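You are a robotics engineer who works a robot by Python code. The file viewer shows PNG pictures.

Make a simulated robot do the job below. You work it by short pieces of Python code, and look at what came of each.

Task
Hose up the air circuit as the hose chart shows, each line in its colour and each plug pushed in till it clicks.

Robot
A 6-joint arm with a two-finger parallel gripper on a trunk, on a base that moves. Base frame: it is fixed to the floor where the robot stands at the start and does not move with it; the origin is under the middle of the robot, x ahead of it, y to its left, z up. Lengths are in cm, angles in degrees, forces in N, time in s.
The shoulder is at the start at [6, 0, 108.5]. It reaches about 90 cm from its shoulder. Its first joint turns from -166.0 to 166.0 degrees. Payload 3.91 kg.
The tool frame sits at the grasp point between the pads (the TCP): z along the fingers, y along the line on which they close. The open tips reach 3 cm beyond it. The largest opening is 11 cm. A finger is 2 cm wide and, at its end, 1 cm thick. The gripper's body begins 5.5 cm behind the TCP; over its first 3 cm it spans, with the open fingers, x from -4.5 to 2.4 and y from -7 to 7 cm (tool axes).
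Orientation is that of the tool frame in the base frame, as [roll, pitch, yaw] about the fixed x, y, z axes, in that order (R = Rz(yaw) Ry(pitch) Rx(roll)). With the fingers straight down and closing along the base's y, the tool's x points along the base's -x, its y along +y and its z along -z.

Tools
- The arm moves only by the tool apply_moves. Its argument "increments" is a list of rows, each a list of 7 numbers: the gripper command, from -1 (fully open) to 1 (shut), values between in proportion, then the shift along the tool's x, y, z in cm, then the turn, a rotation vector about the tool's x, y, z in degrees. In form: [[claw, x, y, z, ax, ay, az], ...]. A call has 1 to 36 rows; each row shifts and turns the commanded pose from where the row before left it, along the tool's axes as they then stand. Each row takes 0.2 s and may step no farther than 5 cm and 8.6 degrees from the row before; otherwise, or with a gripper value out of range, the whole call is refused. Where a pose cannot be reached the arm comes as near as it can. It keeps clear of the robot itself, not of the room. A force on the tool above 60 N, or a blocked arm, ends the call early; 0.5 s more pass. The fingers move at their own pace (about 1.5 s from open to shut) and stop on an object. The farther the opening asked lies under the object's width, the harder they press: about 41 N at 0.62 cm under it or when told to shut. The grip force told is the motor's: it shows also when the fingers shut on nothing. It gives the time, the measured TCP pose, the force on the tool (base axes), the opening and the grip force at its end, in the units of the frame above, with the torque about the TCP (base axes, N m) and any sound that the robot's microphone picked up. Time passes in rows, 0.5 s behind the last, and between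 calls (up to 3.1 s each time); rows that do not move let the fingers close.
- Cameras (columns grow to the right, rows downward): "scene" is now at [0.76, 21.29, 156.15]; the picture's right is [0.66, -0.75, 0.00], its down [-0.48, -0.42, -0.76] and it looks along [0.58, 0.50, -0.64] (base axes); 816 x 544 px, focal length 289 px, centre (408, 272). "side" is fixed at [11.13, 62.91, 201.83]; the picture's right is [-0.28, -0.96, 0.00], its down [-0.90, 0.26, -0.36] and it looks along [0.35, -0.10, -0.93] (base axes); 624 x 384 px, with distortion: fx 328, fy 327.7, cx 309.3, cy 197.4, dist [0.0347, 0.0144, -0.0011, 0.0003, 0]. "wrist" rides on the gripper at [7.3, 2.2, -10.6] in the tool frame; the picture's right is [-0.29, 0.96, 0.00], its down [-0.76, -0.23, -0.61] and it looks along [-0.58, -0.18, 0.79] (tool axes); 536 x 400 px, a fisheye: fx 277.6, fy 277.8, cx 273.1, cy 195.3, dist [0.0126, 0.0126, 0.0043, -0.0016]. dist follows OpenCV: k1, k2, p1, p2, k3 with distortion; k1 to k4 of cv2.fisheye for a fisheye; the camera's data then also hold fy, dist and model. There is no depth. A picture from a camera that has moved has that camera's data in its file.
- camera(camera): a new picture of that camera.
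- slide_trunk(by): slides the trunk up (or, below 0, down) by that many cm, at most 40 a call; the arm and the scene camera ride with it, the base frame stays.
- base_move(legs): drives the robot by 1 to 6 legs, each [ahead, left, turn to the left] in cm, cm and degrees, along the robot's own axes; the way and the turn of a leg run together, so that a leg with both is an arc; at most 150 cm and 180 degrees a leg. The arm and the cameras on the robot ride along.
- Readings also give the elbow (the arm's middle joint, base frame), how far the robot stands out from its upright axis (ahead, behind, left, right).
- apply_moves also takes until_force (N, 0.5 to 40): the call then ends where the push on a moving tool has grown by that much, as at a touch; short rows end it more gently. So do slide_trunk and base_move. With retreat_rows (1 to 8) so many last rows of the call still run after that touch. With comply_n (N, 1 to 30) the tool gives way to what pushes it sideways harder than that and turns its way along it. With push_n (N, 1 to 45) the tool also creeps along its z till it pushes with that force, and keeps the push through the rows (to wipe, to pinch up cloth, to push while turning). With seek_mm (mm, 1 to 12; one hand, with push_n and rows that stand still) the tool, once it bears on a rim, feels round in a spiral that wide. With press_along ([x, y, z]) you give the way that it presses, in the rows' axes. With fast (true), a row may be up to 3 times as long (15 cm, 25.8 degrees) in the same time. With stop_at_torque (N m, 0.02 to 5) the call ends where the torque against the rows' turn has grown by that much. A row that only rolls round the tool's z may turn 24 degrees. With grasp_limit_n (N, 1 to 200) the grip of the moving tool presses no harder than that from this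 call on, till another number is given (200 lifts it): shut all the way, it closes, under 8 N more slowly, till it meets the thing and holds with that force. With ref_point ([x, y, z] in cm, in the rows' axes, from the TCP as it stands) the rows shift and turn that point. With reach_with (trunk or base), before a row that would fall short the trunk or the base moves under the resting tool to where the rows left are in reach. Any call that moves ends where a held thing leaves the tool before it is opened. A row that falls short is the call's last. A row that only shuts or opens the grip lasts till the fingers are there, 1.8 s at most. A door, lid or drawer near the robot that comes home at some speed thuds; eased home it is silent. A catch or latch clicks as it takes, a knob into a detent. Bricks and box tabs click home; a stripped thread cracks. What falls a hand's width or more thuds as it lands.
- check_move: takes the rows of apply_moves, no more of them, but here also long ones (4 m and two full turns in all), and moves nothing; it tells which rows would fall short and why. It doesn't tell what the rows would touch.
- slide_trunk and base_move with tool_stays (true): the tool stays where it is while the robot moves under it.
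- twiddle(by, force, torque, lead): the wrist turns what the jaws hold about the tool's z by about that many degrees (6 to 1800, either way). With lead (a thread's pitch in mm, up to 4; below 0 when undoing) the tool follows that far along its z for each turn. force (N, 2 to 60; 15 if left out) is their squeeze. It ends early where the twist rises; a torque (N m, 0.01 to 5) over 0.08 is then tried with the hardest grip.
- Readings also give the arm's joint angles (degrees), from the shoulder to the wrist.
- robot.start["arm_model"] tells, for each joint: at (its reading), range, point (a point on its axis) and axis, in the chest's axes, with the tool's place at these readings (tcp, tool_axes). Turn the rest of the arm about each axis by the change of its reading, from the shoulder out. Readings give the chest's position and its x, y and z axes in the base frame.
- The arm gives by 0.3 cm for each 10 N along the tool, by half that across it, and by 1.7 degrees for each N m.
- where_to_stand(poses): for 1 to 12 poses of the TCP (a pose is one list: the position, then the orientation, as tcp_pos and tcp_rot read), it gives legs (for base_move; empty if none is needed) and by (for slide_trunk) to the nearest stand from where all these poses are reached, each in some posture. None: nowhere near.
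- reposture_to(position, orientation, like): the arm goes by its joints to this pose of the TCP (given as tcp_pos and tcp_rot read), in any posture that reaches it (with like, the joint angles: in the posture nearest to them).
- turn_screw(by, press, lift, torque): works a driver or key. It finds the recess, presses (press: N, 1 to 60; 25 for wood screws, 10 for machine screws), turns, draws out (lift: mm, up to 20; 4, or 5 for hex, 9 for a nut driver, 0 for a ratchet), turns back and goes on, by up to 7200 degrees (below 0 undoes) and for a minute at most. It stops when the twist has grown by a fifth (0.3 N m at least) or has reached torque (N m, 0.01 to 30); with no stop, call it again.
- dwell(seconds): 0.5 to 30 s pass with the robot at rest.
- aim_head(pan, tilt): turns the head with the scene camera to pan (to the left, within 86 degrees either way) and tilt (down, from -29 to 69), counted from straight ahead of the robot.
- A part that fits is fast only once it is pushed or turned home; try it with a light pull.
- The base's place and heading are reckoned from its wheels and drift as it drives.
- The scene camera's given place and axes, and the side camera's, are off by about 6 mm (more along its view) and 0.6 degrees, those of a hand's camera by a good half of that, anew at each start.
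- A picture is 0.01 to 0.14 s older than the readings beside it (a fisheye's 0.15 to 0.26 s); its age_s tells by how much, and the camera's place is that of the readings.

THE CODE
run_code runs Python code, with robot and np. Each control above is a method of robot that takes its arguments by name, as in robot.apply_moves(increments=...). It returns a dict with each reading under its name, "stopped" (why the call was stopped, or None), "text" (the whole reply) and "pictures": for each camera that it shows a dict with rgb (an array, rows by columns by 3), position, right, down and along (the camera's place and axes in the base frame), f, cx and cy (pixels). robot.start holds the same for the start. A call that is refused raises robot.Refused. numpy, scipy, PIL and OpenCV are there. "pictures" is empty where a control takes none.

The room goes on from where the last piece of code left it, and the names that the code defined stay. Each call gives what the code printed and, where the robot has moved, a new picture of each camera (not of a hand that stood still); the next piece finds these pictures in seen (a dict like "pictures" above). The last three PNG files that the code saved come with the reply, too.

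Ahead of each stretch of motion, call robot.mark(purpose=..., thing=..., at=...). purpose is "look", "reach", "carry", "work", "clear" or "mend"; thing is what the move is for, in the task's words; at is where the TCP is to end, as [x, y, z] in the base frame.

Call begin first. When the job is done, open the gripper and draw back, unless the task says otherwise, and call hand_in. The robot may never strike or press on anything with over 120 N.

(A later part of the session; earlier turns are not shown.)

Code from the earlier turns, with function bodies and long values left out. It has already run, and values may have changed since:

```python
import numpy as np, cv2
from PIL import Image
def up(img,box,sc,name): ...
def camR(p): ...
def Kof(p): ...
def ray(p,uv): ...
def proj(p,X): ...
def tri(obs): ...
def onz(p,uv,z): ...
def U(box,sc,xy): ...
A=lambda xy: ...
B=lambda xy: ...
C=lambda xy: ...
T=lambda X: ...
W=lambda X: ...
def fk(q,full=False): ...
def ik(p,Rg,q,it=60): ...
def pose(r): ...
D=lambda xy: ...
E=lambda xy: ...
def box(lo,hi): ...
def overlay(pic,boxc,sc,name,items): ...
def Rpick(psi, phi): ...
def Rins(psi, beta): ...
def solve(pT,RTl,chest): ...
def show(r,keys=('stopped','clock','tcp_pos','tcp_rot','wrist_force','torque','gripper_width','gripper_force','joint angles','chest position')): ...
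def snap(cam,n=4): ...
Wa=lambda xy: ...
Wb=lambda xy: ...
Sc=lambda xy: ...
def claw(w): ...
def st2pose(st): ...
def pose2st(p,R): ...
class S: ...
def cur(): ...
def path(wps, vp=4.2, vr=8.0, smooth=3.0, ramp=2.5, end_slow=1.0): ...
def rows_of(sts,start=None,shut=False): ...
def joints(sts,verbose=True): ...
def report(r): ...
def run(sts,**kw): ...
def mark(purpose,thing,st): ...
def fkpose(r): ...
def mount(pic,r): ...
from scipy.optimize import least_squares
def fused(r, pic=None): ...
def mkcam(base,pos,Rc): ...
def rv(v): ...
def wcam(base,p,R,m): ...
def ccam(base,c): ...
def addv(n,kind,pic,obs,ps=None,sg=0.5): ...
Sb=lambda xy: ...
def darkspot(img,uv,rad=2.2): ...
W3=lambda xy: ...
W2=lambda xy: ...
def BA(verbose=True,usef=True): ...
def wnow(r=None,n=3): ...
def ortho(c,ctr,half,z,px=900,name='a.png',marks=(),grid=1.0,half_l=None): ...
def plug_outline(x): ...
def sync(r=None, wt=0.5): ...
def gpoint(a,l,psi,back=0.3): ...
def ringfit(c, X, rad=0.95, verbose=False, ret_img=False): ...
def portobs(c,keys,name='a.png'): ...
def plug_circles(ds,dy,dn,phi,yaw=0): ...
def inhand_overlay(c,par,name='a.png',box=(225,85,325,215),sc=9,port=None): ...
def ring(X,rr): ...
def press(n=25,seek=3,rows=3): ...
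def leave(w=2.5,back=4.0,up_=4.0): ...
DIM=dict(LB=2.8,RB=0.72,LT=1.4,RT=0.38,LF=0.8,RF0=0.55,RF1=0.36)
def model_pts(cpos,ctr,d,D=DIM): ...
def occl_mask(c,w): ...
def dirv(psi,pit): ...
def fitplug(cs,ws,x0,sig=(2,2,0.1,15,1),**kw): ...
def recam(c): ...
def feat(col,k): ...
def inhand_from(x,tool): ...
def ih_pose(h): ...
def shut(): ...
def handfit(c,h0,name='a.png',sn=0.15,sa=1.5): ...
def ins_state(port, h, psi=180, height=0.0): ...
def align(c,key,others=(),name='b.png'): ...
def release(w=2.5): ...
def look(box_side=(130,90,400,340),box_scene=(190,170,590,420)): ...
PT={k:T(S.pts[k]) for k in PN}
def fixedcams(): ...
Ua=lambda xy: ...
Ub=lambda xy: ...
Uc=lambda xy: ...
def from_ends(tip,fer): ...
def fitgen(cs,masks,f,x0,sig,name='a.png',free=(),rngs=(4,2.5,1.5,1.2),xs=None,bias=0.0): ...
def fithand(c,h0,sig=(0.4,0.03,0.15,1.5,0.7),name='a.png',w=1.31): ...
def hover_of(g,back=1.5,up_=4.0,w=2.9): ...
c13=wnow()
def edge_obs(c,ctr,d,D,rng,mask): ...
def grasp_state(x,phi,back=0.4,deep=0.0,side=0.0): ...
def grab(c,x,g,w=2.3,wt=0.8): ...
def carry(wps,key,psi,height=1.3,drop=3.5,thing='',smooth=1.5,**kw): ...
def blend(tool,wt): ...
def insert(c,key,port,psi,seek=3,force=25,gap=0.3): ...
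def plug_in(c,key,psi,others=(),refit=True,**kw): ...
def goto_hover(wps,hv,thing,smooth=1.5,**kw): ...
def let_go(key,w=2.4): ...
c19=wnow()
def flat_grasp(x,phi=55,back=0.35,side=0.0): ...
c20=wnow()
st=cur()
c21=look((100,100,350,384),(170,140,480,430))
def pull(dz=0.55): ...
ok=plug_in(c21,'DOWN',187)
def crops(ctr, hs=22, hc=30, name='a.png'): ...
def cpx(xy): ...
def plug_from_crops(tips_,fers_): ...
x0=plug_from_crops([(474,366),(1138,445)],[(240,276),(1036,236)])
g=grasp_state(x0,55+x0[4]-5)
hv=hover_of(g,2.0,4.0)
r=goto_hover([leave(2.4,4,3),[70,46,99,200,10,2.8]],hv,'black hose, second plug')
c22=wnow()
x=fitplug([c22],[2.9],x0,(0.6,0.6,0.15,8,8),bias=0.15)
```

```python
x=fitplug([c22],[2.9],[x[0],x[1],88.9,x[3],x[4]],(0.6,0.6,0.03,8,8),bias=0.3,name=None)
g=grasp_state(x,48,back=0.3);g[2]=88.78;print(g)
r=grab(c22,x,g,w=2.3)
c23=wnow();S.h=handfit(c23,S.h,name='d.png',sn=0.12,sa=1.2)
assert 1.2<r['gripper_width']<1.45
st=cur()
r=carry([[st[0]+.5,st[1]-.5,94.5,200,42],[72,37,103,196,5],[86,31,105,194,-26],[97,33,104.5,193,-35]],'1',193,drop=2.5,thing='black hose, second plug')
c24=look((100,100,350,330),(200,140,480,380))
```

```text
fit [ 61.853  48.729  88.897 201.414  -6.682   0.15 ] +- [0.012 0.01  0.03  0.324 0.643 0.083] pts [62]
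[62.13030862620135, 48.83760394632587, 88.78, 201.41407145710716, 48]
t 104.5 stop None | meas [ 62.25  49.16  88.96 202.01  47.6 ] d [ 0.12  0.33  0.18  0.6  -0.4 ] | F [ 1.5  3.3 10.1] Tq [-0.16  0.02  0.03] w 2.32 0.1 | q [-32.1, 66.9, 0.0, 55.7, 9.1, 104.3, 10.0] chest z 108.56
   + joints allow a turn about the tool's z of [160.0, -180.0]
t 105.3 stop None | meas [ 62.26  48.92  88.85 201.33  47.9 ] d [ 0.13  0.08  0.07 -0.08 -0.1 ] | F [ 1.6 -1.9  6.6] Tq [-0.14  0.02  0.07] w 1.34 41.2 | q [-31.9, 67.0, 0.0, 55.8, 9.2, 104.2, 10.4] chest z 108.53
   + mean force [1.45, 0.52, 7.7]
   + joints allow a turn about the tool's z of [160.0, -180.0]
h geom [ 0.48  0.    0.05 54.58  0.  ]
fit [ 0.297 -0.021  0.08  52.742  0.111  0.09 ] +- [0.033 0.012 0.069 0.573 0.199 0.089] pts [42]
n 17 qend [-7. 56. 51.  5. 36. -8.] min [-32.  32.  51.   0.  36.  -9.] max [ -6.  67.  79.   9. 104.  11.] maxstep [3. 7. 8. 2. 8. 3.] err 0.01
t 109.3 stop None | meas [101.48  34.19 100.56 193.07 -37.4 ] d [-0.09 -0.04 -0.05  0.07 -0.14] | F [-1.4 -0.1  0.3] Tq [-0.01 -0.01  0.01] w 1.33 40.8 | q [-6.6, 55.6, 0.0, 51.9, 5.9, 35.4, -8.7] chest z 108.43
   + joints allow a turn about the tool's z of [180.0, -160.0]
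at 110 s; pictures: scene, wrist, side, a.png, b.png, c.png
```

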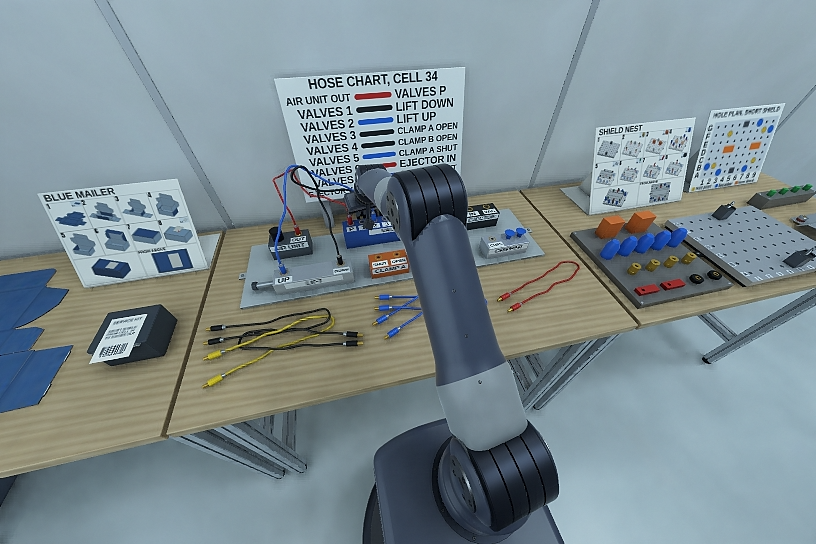

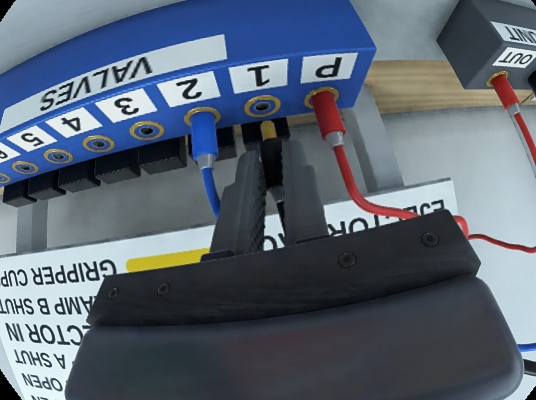

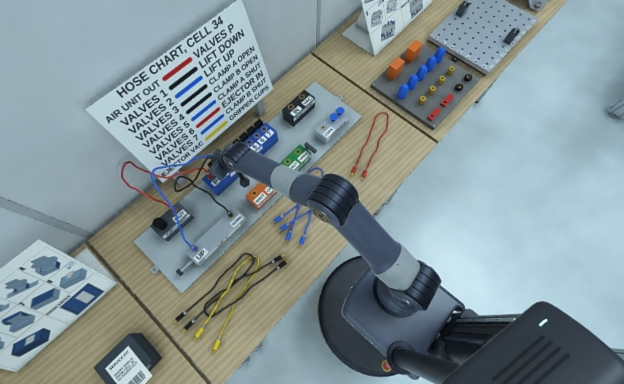

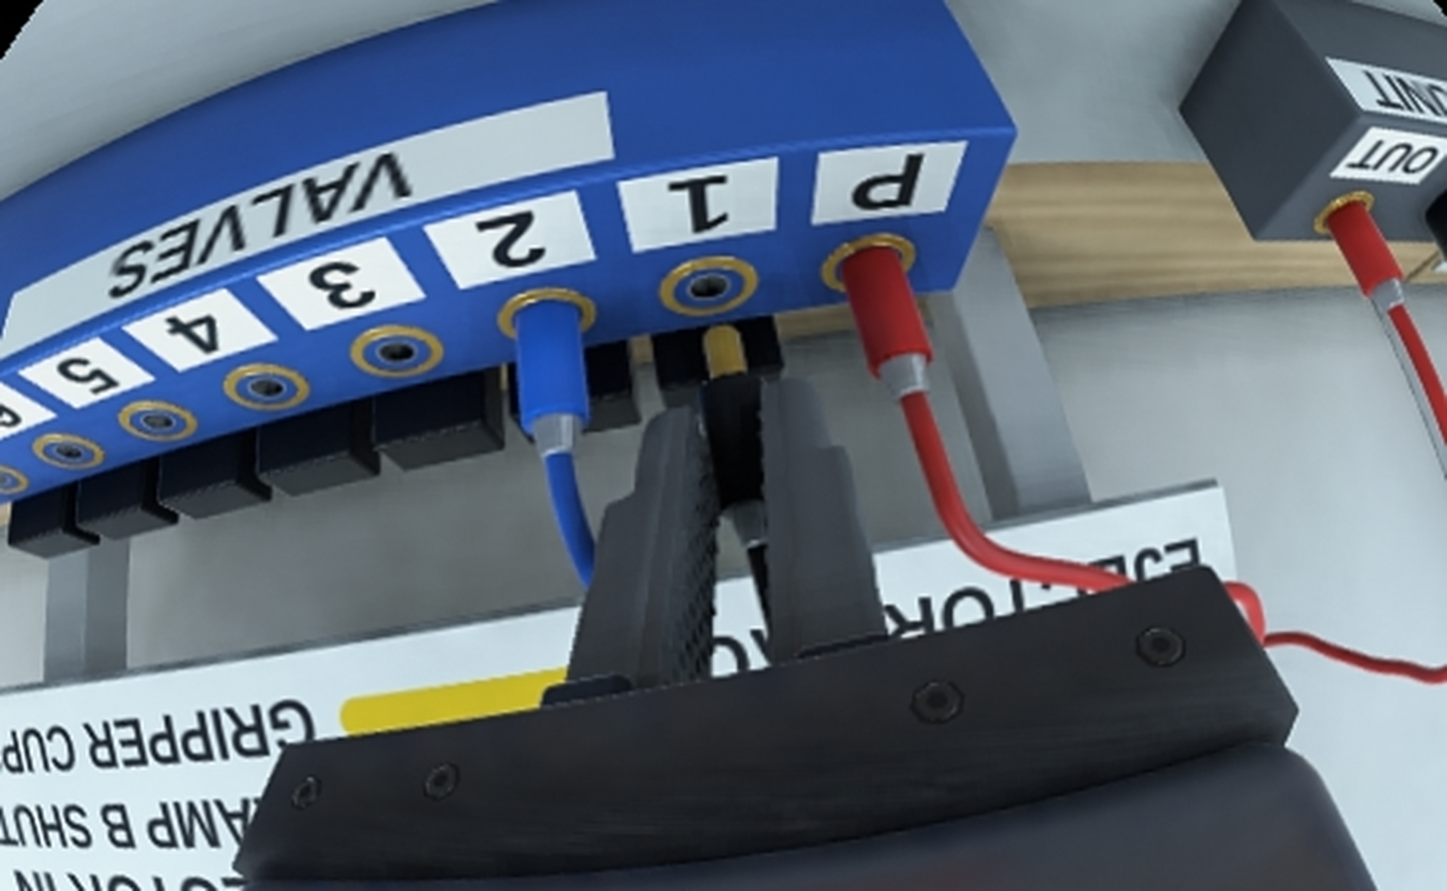

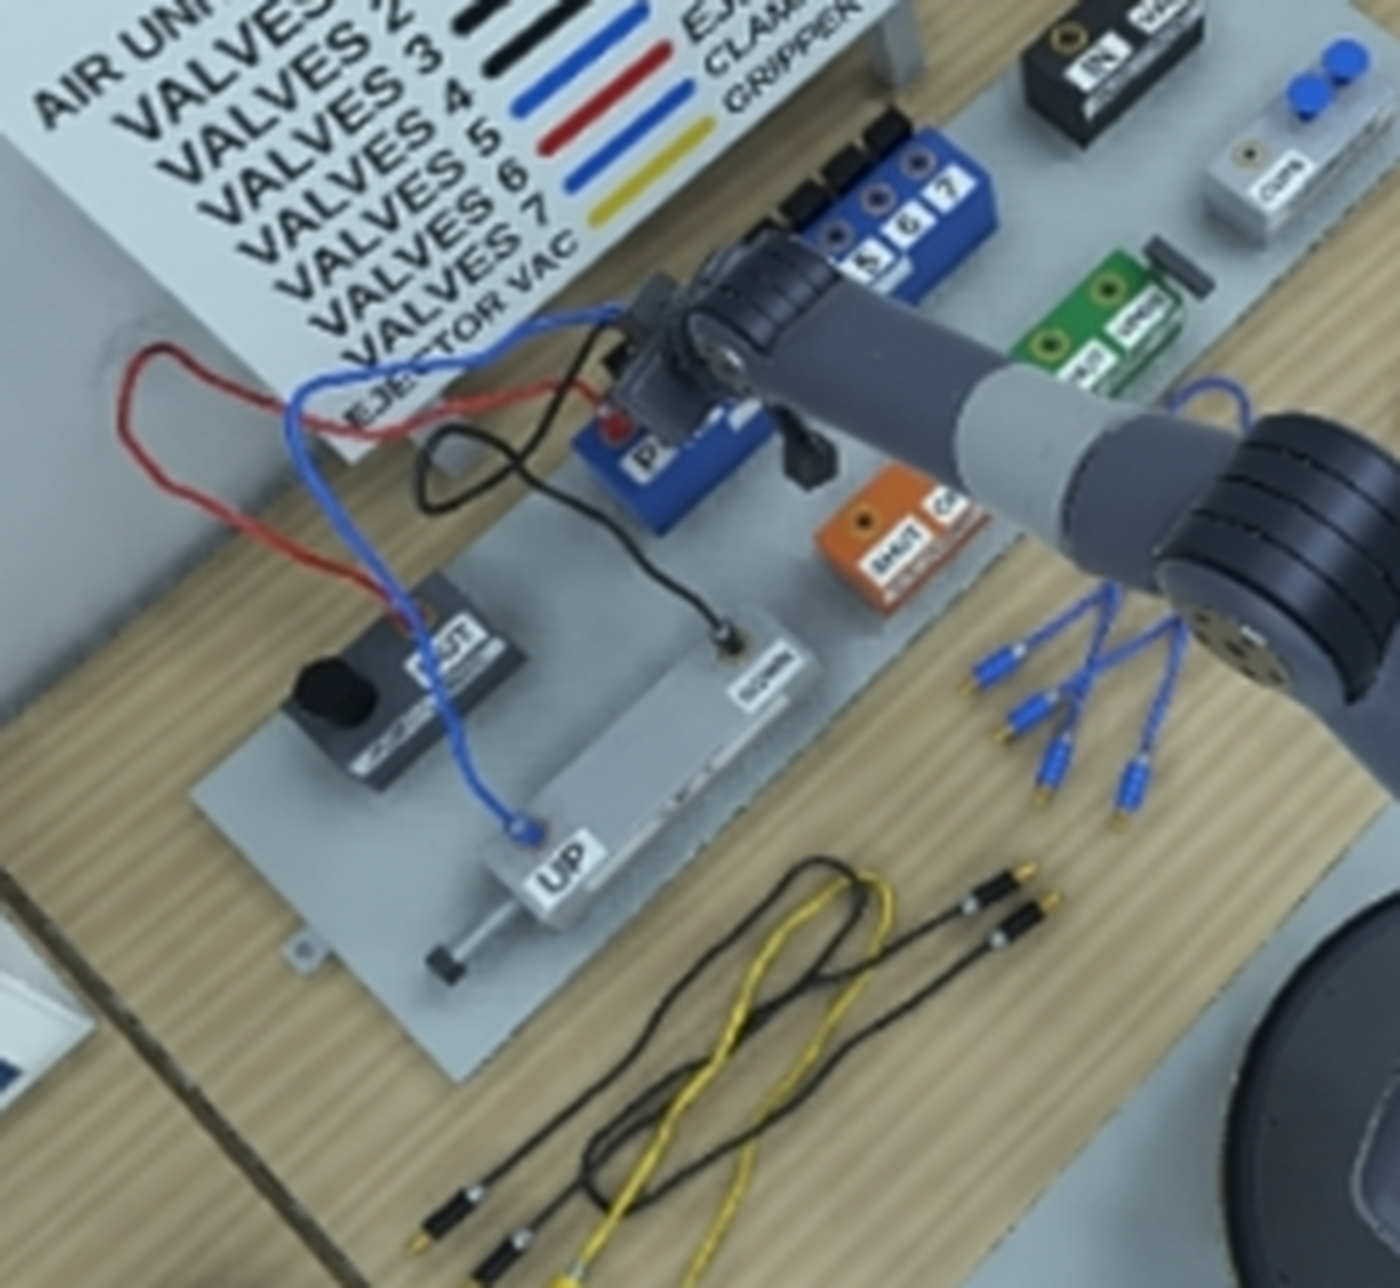

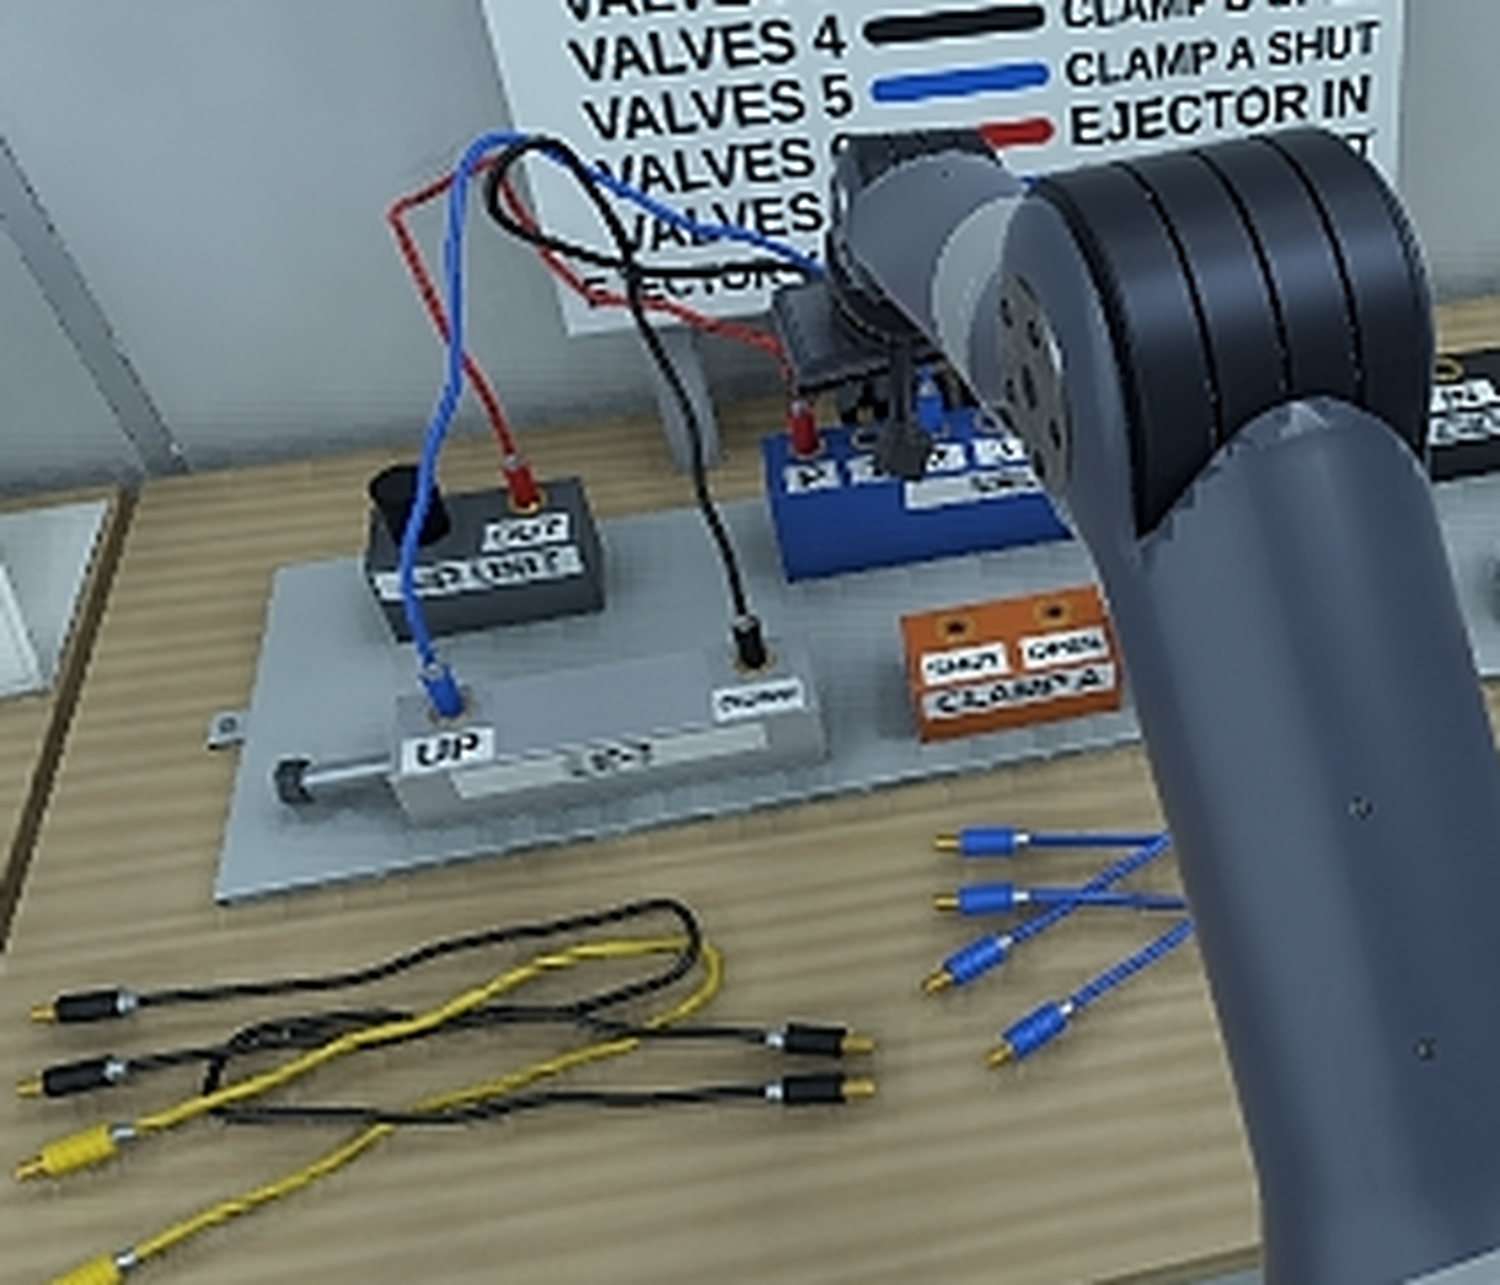

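```python
ok=plug_in(c24,'1',193,others=('3','4'),refit=False);print(ok)
ortho(recam(c13),(68,62),9,88.9,px=1500,half_l=19,grid=2,name='a.png')
```

```text
1 [262.5 105.7] [0.06 0.03] 59.3 1.05
3 [146.7 129.8] [0.01 0.  ] 59.7 1.04
4 [ 98. 143.] [-0.01 -0.03] 58.0 1.04
port shift [-0.02  0.02  0.04]
corr [ 0.04 -0.01 -0.94 -0.07  0.1 ]
t 110.8 stop None | meas [101.76  34.3   99.77 193.37 -37.3 ] d [ 0.2   0.05  0.12  0.37 -0.04] | F [-0.1  0.1 -0.2] Tq [-0.    0.01  0.03] w 1.33 40.8 | q [-6.5, 56.5, 0.0, 51.7, 6.1, 34.7, -8.9] chest z 108.43
   + joints allow a turn about the tool's z of [180.0, -160.0]
t 116.1 stop stopped in row 3: it sank and bears again, or is held from two sides; the commanded pose is now the measured one | meas [101.49  34.27  97.37 193.73 -42.4 ] d [-0.07  0.02 -2.28  0.73 -5.14] | F [-3.1 -0.7  0.8] Tq [-0.01  0.03 -0.01] w 1.19 41.9 | q [-6.4, 56.8, 0.0, 58.0, 10.1, 23.2, -13.6] chest z 108.4
   + mean force [-2.05, -0.94, 8.82]
   + joints allow a turn about the tool's z of [180.0, -160.0]
   + the tool went since the first touch [-0.07, -0.09, -1.27]
   + heard snap
   + stopped in row 3 it sank and bears again, or is held from two sides; the commanded pose is now the measured one
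depth 1.98 lateral [-0.07  0.02] heard snap
t 117.3 stop None | meas [101.53  34.22  97.89 193.63 -42.3 ] d [ 0.04 -0.05 -0.03 -0.1   0.1 ] | F [-1.2 -0.1 -1.9] Tq [-0.11  0.05 -0.04] w 1.22 41.2 | q [-6.4, 56.4, 0.0, 58.0, 10.1, 23.6, -13.6] chest z 108.44
   + joints allow a turn about the tool's z of [180.0, -160.0]
PULL rose 0.52 Fz -1.9
False
at 117 s; pictures: scene, wrist, side, d.png, e.png, a.png
```

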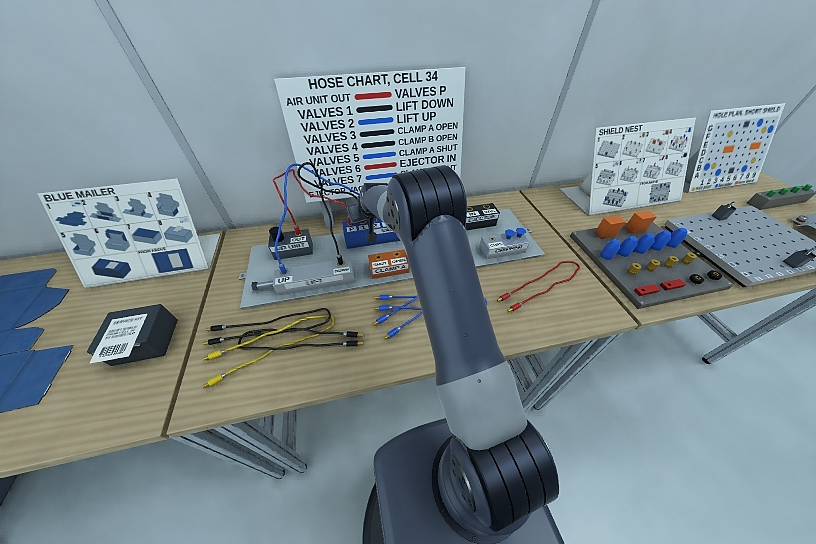

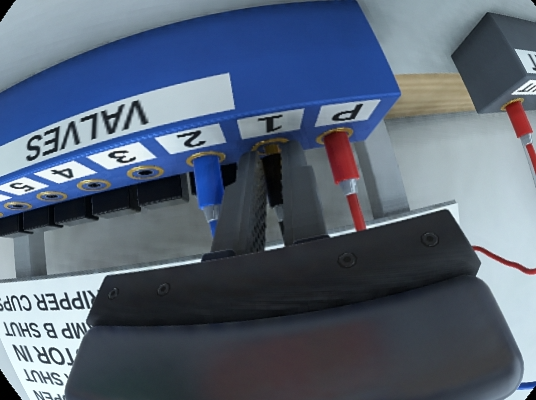

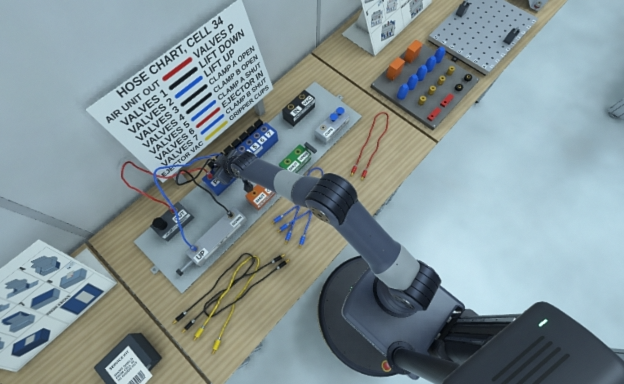

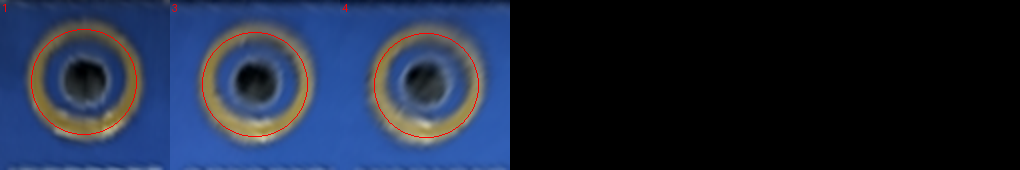

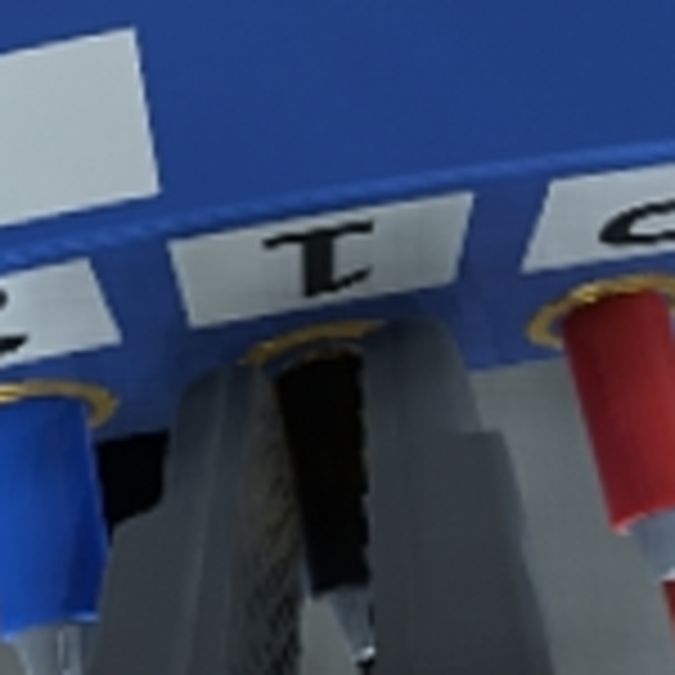

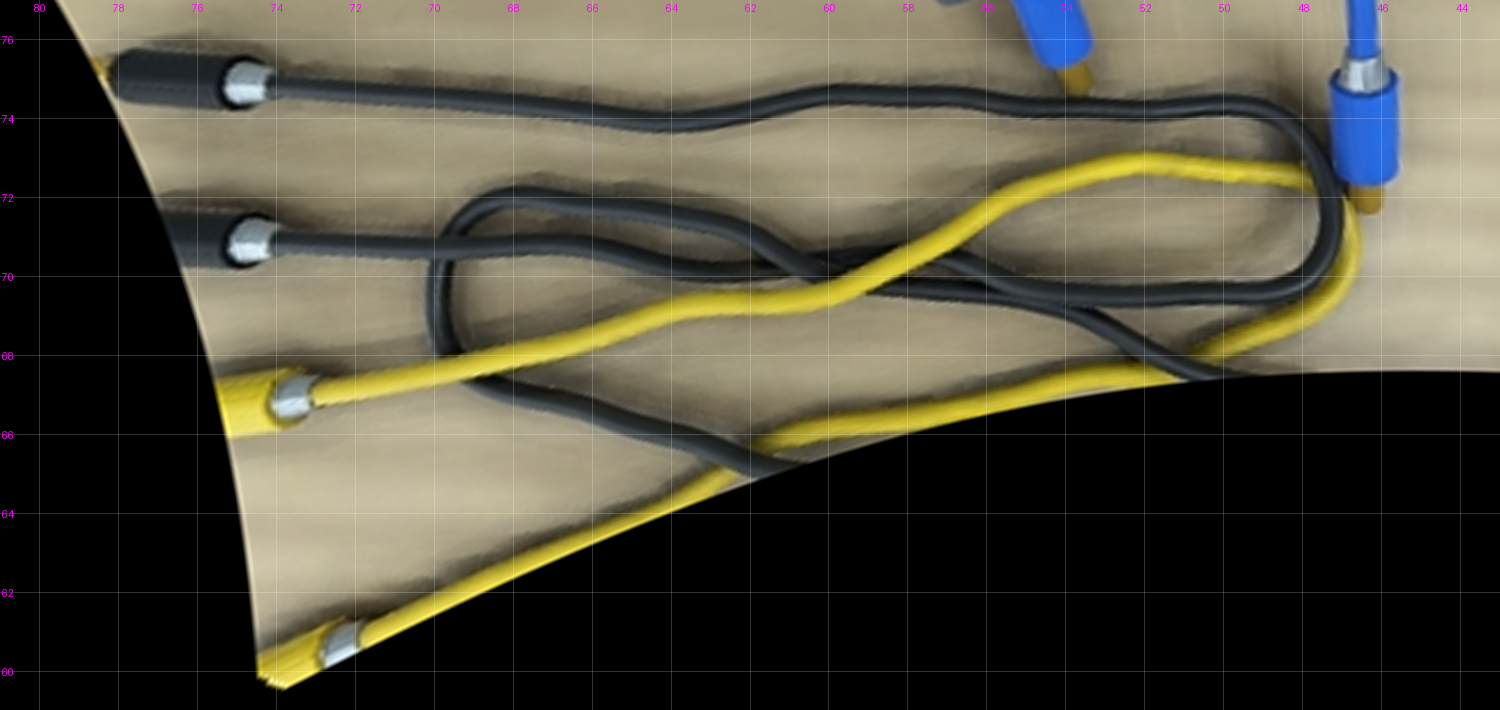

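```python
c25=wnow(n=6)
def bright(img,g=0.55):return (255*(img/255.)**g).astype(np.uint8)
up(bright(c25['rgb']),(180,110,380,250),7,'a.png');up(bright(S.cin['rgb']),(180,110,380,250),7,'b.png');up(bright(c24['rgb']),(180,80,380,220),7,'c.png')
print(S.log[-2]['text']);print(S.log[-1]['text'])
```

```text
clock: 116.1
tcp_pos: [67.2, 80.73, 98.85]
tcp_rot: [180.0, 42.4, -134.8]
wrist_force: [-2.3, -2.2, 0.8]
mean force: [-2.05, -0.94, 8.82]
torque: [-0.02, 0.02, -0.01]
gripper_width: 1.19
gripper_force: 41.9
joint angles: [-6.4, 56.8, 0.0, 58.0, 10.1, 23.2, -13.6]
elbow: [34.71, 52.26, 131.05]
joints allow a turn about the tool's z of: [180.0, -160.0]
the tool went since the first touch: [-0.07, -0.09, -1.27]
trunk travel left (down, up): [-52.5, 6.5]
robot x, y, heading: [7.25, 30.72, 33.0]
stands out: [80.3, 29.6, 29.6, 29.6]
chest position: [7.52, 30.95, 108.4]
chest axes: [[0.8393, 0.5436, -0.0008], [-0.5436, 0.8393, -0.0005], [0.0004, 0.0009, 1.0]]
head pan, tilt: [-13.9, 48.0]
heard: snap
stopped in row 3: it sank and bears again, or is held from two sides; the commanded pose is now the measured one
clock: 117.3
tcp_pos: [67.26, 80.71, 99.37]
tcp_rot: [-180.0, 42.3, -134.9]
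wrist_force: [-1.0, -0.7, -1.9]
torque: [-0.12, -0.01, -0.04]
gripper_width: 1.22
gripper_force: 41.2
joint angles: [-6.4, 56.4, 0.0, 58.0, 10.1, 23.6, -13.6]
elbow: [34.74, 52.14, 130.97]
joints allow a turn about the tool's z of: [180.0, -160.0]
trunk travel left (down, up): [-52.5, 6.5]
robot x, y, heading: [7.25, 30.72, 33.0]
stands out: [80.3, 29.6, 29.6, 29.6]
chest position: [7.53, 31.0, 108.44]
chest axes: [[0.8392, 0.5439, -0.0012], [-0.5439, 0.8392, -0.0009], [0.0005, 0.0014, 1.0]]
head pan, tilt: [-13.9, 48.0]
at 118 s; pictures: a.png, b.png, c.png
```

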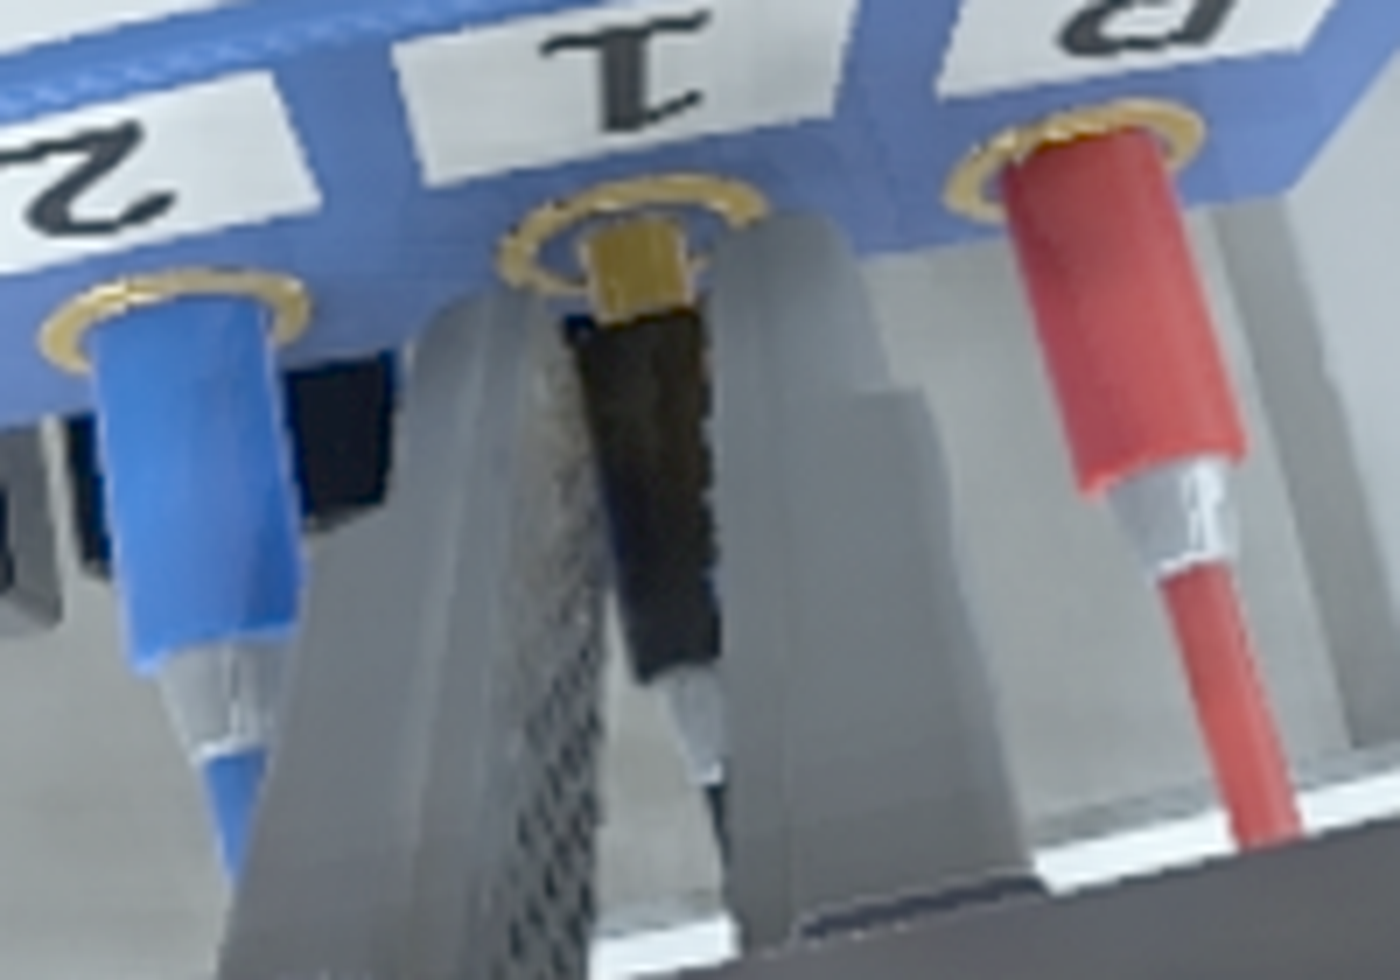

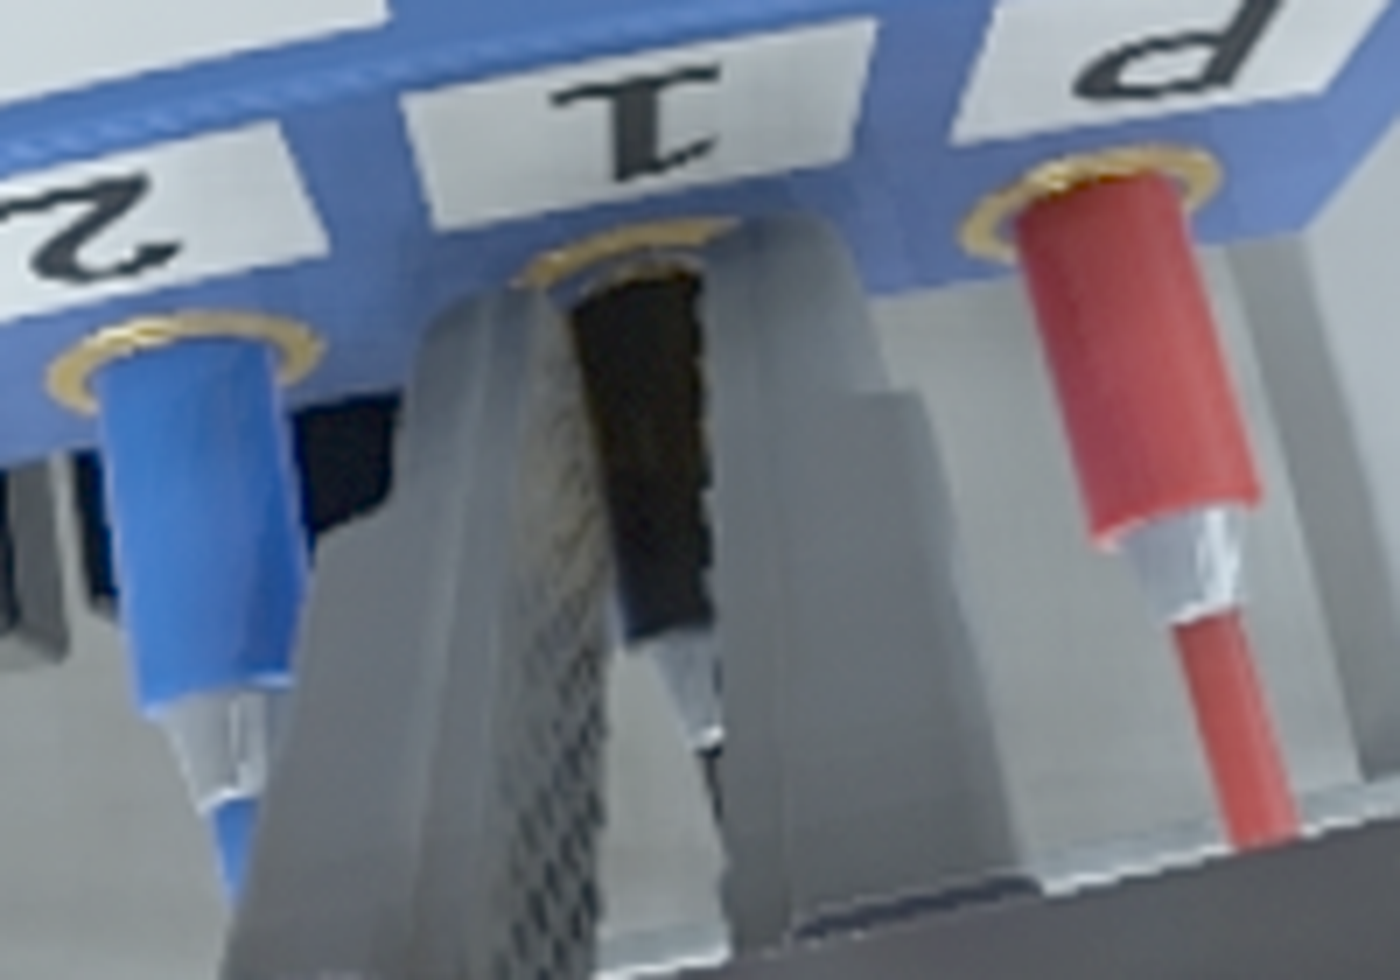

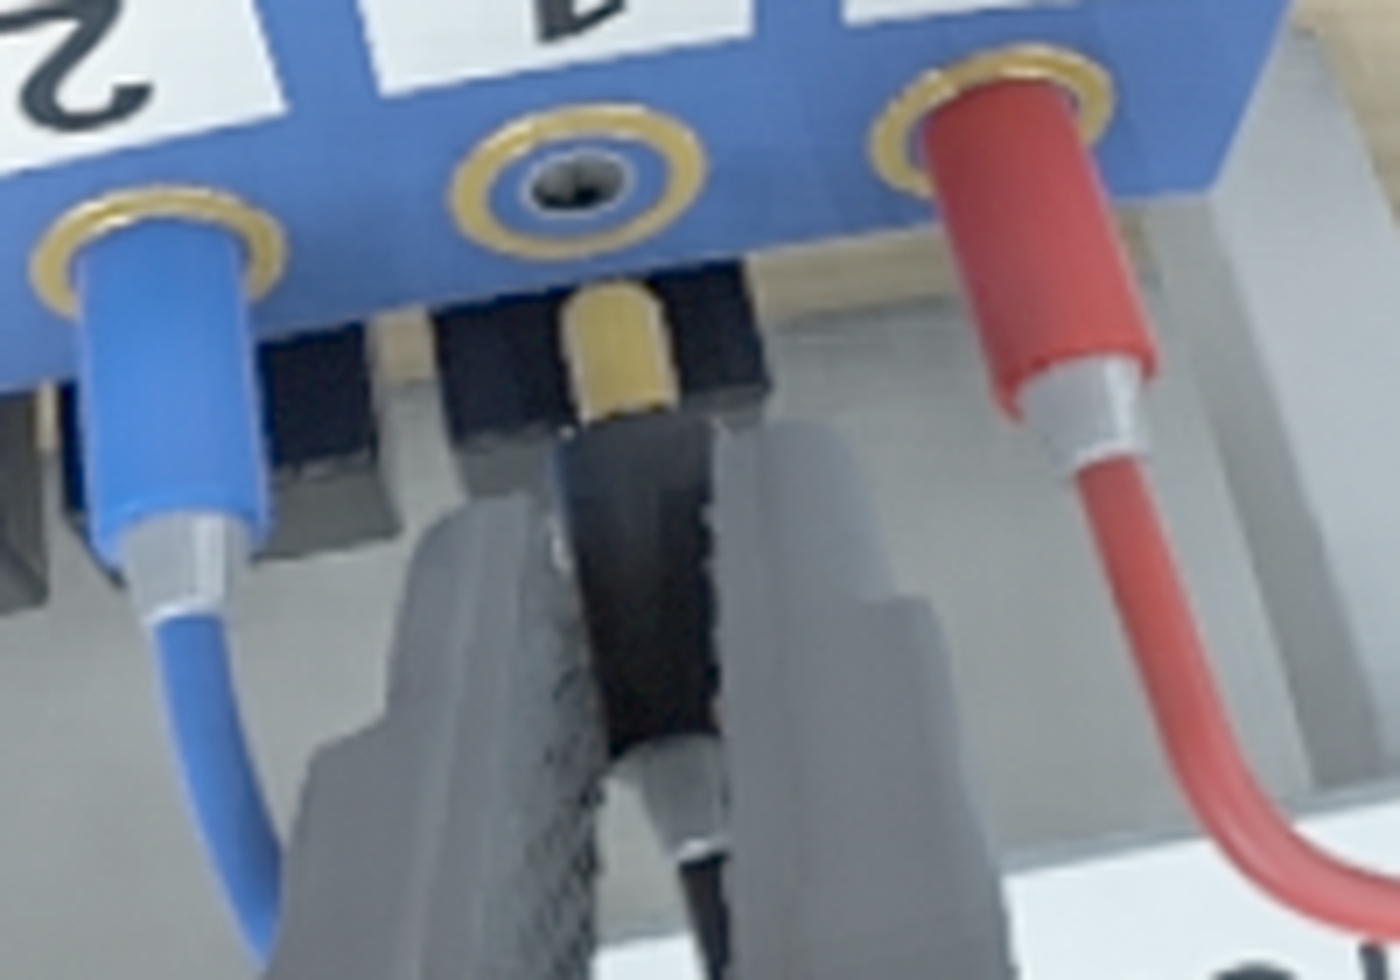

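```python
def handfit2(c,h0,w,name,sn=0.5,sa=15):
    h0=np.array(h0,float);h0[1]=S.dy0;h0[4]=0
    return fithand(c,h0,(1,0.015,sn,sa,0.25),name=name,w=w)
print('at grasp');handfit2(c23,S.h,1.33,None)
print('hover');handfit2(c24,S.h,1.33,'a.png')
ct=wcam(c25['raw'],np.zeros(3),np.eye(3),S.m)
p,R=c25['tool'];print(pose2st(p,R))
# hand-picked outline points now and after the press
Uz=lambda xy:U((180,110),7,xy)
def fit_pts(c,pts,h0):
    ct=wcam(c['raw'],np.zeros(3),np.eye(3),S.m);ct['rgb']=bright(c['rgb'])
    def curves(h):
        ctr,d=ih_pose([h[0],S.dy0,h[1],h[2],0]);v=ct['position']-ctr;vp=v-(v@d)*d;e1=vp/np.linalg.norm(vp);e2=np.cross(d,e1);t=np.linspace(-1.57,1.57,120);hh=DIM['LB']/2
        arc=lambda s_,rr:ctr+d*s_+rr*(np.outer(np.cos(t),e1)+np.outer(np.sin(t),e2))
        sl=lambda s0,s1,rr:np.vstack([ctr+np.outer(np.linspace(s0,s1,120),d)+sg*rr*e2 for sg in(1,-1)])
        return {'front':arc(hh,.7),'rear':arc(-hh,.7),'fer':arc(-hh-.8,.36),'body':sl(-hh,hh,.7),'tip':sl(hh,hh+1.4,.375)}
    def res(h):
        cv={k:proj(ct,v) for k,v in curves(h).items()};return [np.linalg.norm(cv[k]-Uz(q),axis=1).min() for k,q in pts]
    best=min((least_squares(res,[h0[0],dn,an],diff_step=None,x_scale=[.1,.1,3]) for dn in(0,-.4,-.8) for an in(55,45,35,65)),key=lambda s_:s_.cost)
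    print(best.x.round(2),np.round(best.fun,1));overlay(ct,(230,110,320,240),8,'b.png',[(v,[],'lime') for v in [np.vstack(list(curves(best.x).values()))[::6]]]);return best.x
hn=fit_pts(c25,[('front',(600,327)),('front',(650,316)),('front',(697,308)),('body',(578,370)),('body',(598,480)),('body',(622,600)),('body',(638,665)),('rear',(665,680)),('rear',(712,665)),('fer',(712,784)),('tip',(585,250)),('tip',(594,310)),('tip',(683,240)),('tip',(694,295))],[-0.5])
hh=[hn[0],S.dy0,hn[1],hn[2],0];ctr,d=ih_pose(hh);print('ctr tool',ctr.round(2),'world ctr',T(p+R@ctr).round(2),'dir',T(R@d).round(3),'front',T(p+R@(ctr+1.39*d)).round(2),'port',PT['1'].round(2))
```

```text
at grasp
fit [ 0.308 -0.024  0.055 52.296  0.143  0.077] +- [0.04  0.014 0.086 0.68  0.202 0.092] pts [42]
hover
fit [ 0.367 -0.04  -0.02  49.502  0.115 -0.149] +- [0.036 0.014 0.087 0.841 0.224 0.098] pts [39]
[101.56344311  34.23555606  97.93911689 193.64000916 -42.28837065]
[-0.62 -0.05 43.45] [0.4 0.2 0.1 0.7 0.3 0.2 0.4 0.1 0.5 0.6 0.5 1.  0.4 0.2]
ctr tool [-1.03 -0.04  2.11] world ctr [101.66  34.22  98.55] dir [-0.072 -0.018 -0.997] front [101.56  34.2   97.17] port [101.5   34.2   96.13]
at 118 s; pictures: a.png, b.png
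```

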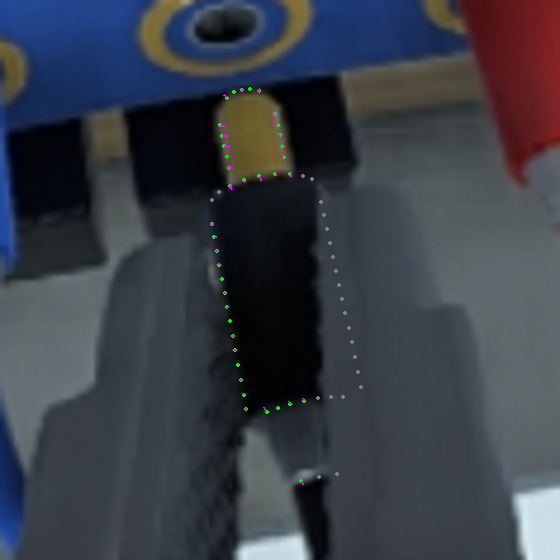

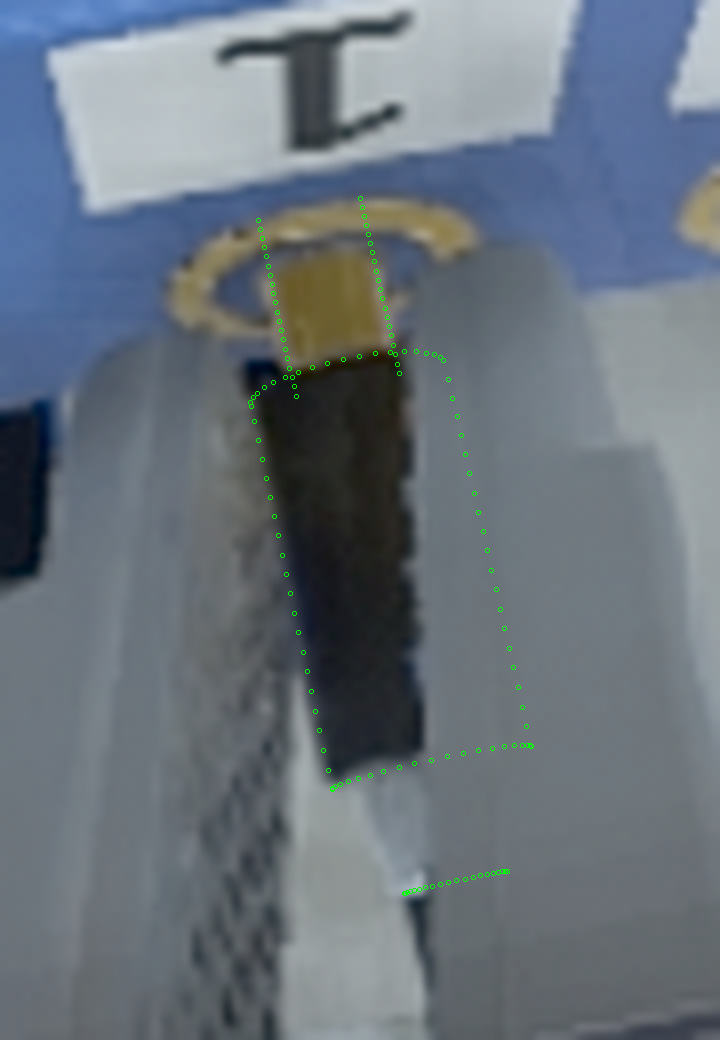

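```python
blend(c25['tool'],0.8);st=cur()
robot.mark(purpose='mend',thing='grip the slipped black plug anew in VALVES 1',at=[float(v) for v in st2pose([101.95,34.3,98.72,190,-36])[0].round(1)])
r=run([[st[0]-0.03,st[1],st[2]-d,st[3],st[4],0] for d in (0.15,0.3,0.4)],until_force=4)
print(pose2st(*fused(r)).round(2))
r=release(1.75);blend(fused(r),0.5)
c26=wnow();up(bright(c26['rgb']),(180,110,380,250),7,'a.png')
```

```text
t 118.9 stop stopped in row 3: the force on the tool changed by as much as was asked; the commanded pose now lies on the row's line, as far along as the tool got | meas [101.51  34.22  97.86 193.8  -42.2 ] d [-0.01 -0.02  0.32  0.14  0.11] | F [-2.5  1.2 -1.6] Tq [0.06 0.12 0.05] w 1.31 41.3 | q [-6.4, 56.5, 0.0, 57.9, 9.8, 23.7, -13.3] chest z 108.43
   + joints allow a turn about the tool's z of [180.0, -160.0]
   + stopped in row 3 the force on the tool changed by as much as was asked; the commanded pose now lies on the row's line, as far along as the tool got
[101.51  34.22  97.86 193.8  -42.2 ]
t 119.4 stop None | meas [101.67  34.24  97.83 193.73 -42.2 ] d [ 0.16  0.02 -0.03 -0.07  0.  ] | F [-0.5  0.5  0.3] Tq [ 0.    0.   -0.01] w 1.71 0.5 | q [-6.4, 56.6, 0.0, 57.6, 9.7, 24.0, -13.2] chest z 108.44
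   + mean force [-1.61, -0.13, -0.37]
   + joints allow a turn about the tool's z of [180.0, -160.0]
at 120 s; pictures: scene, wrist, side, a.png
```

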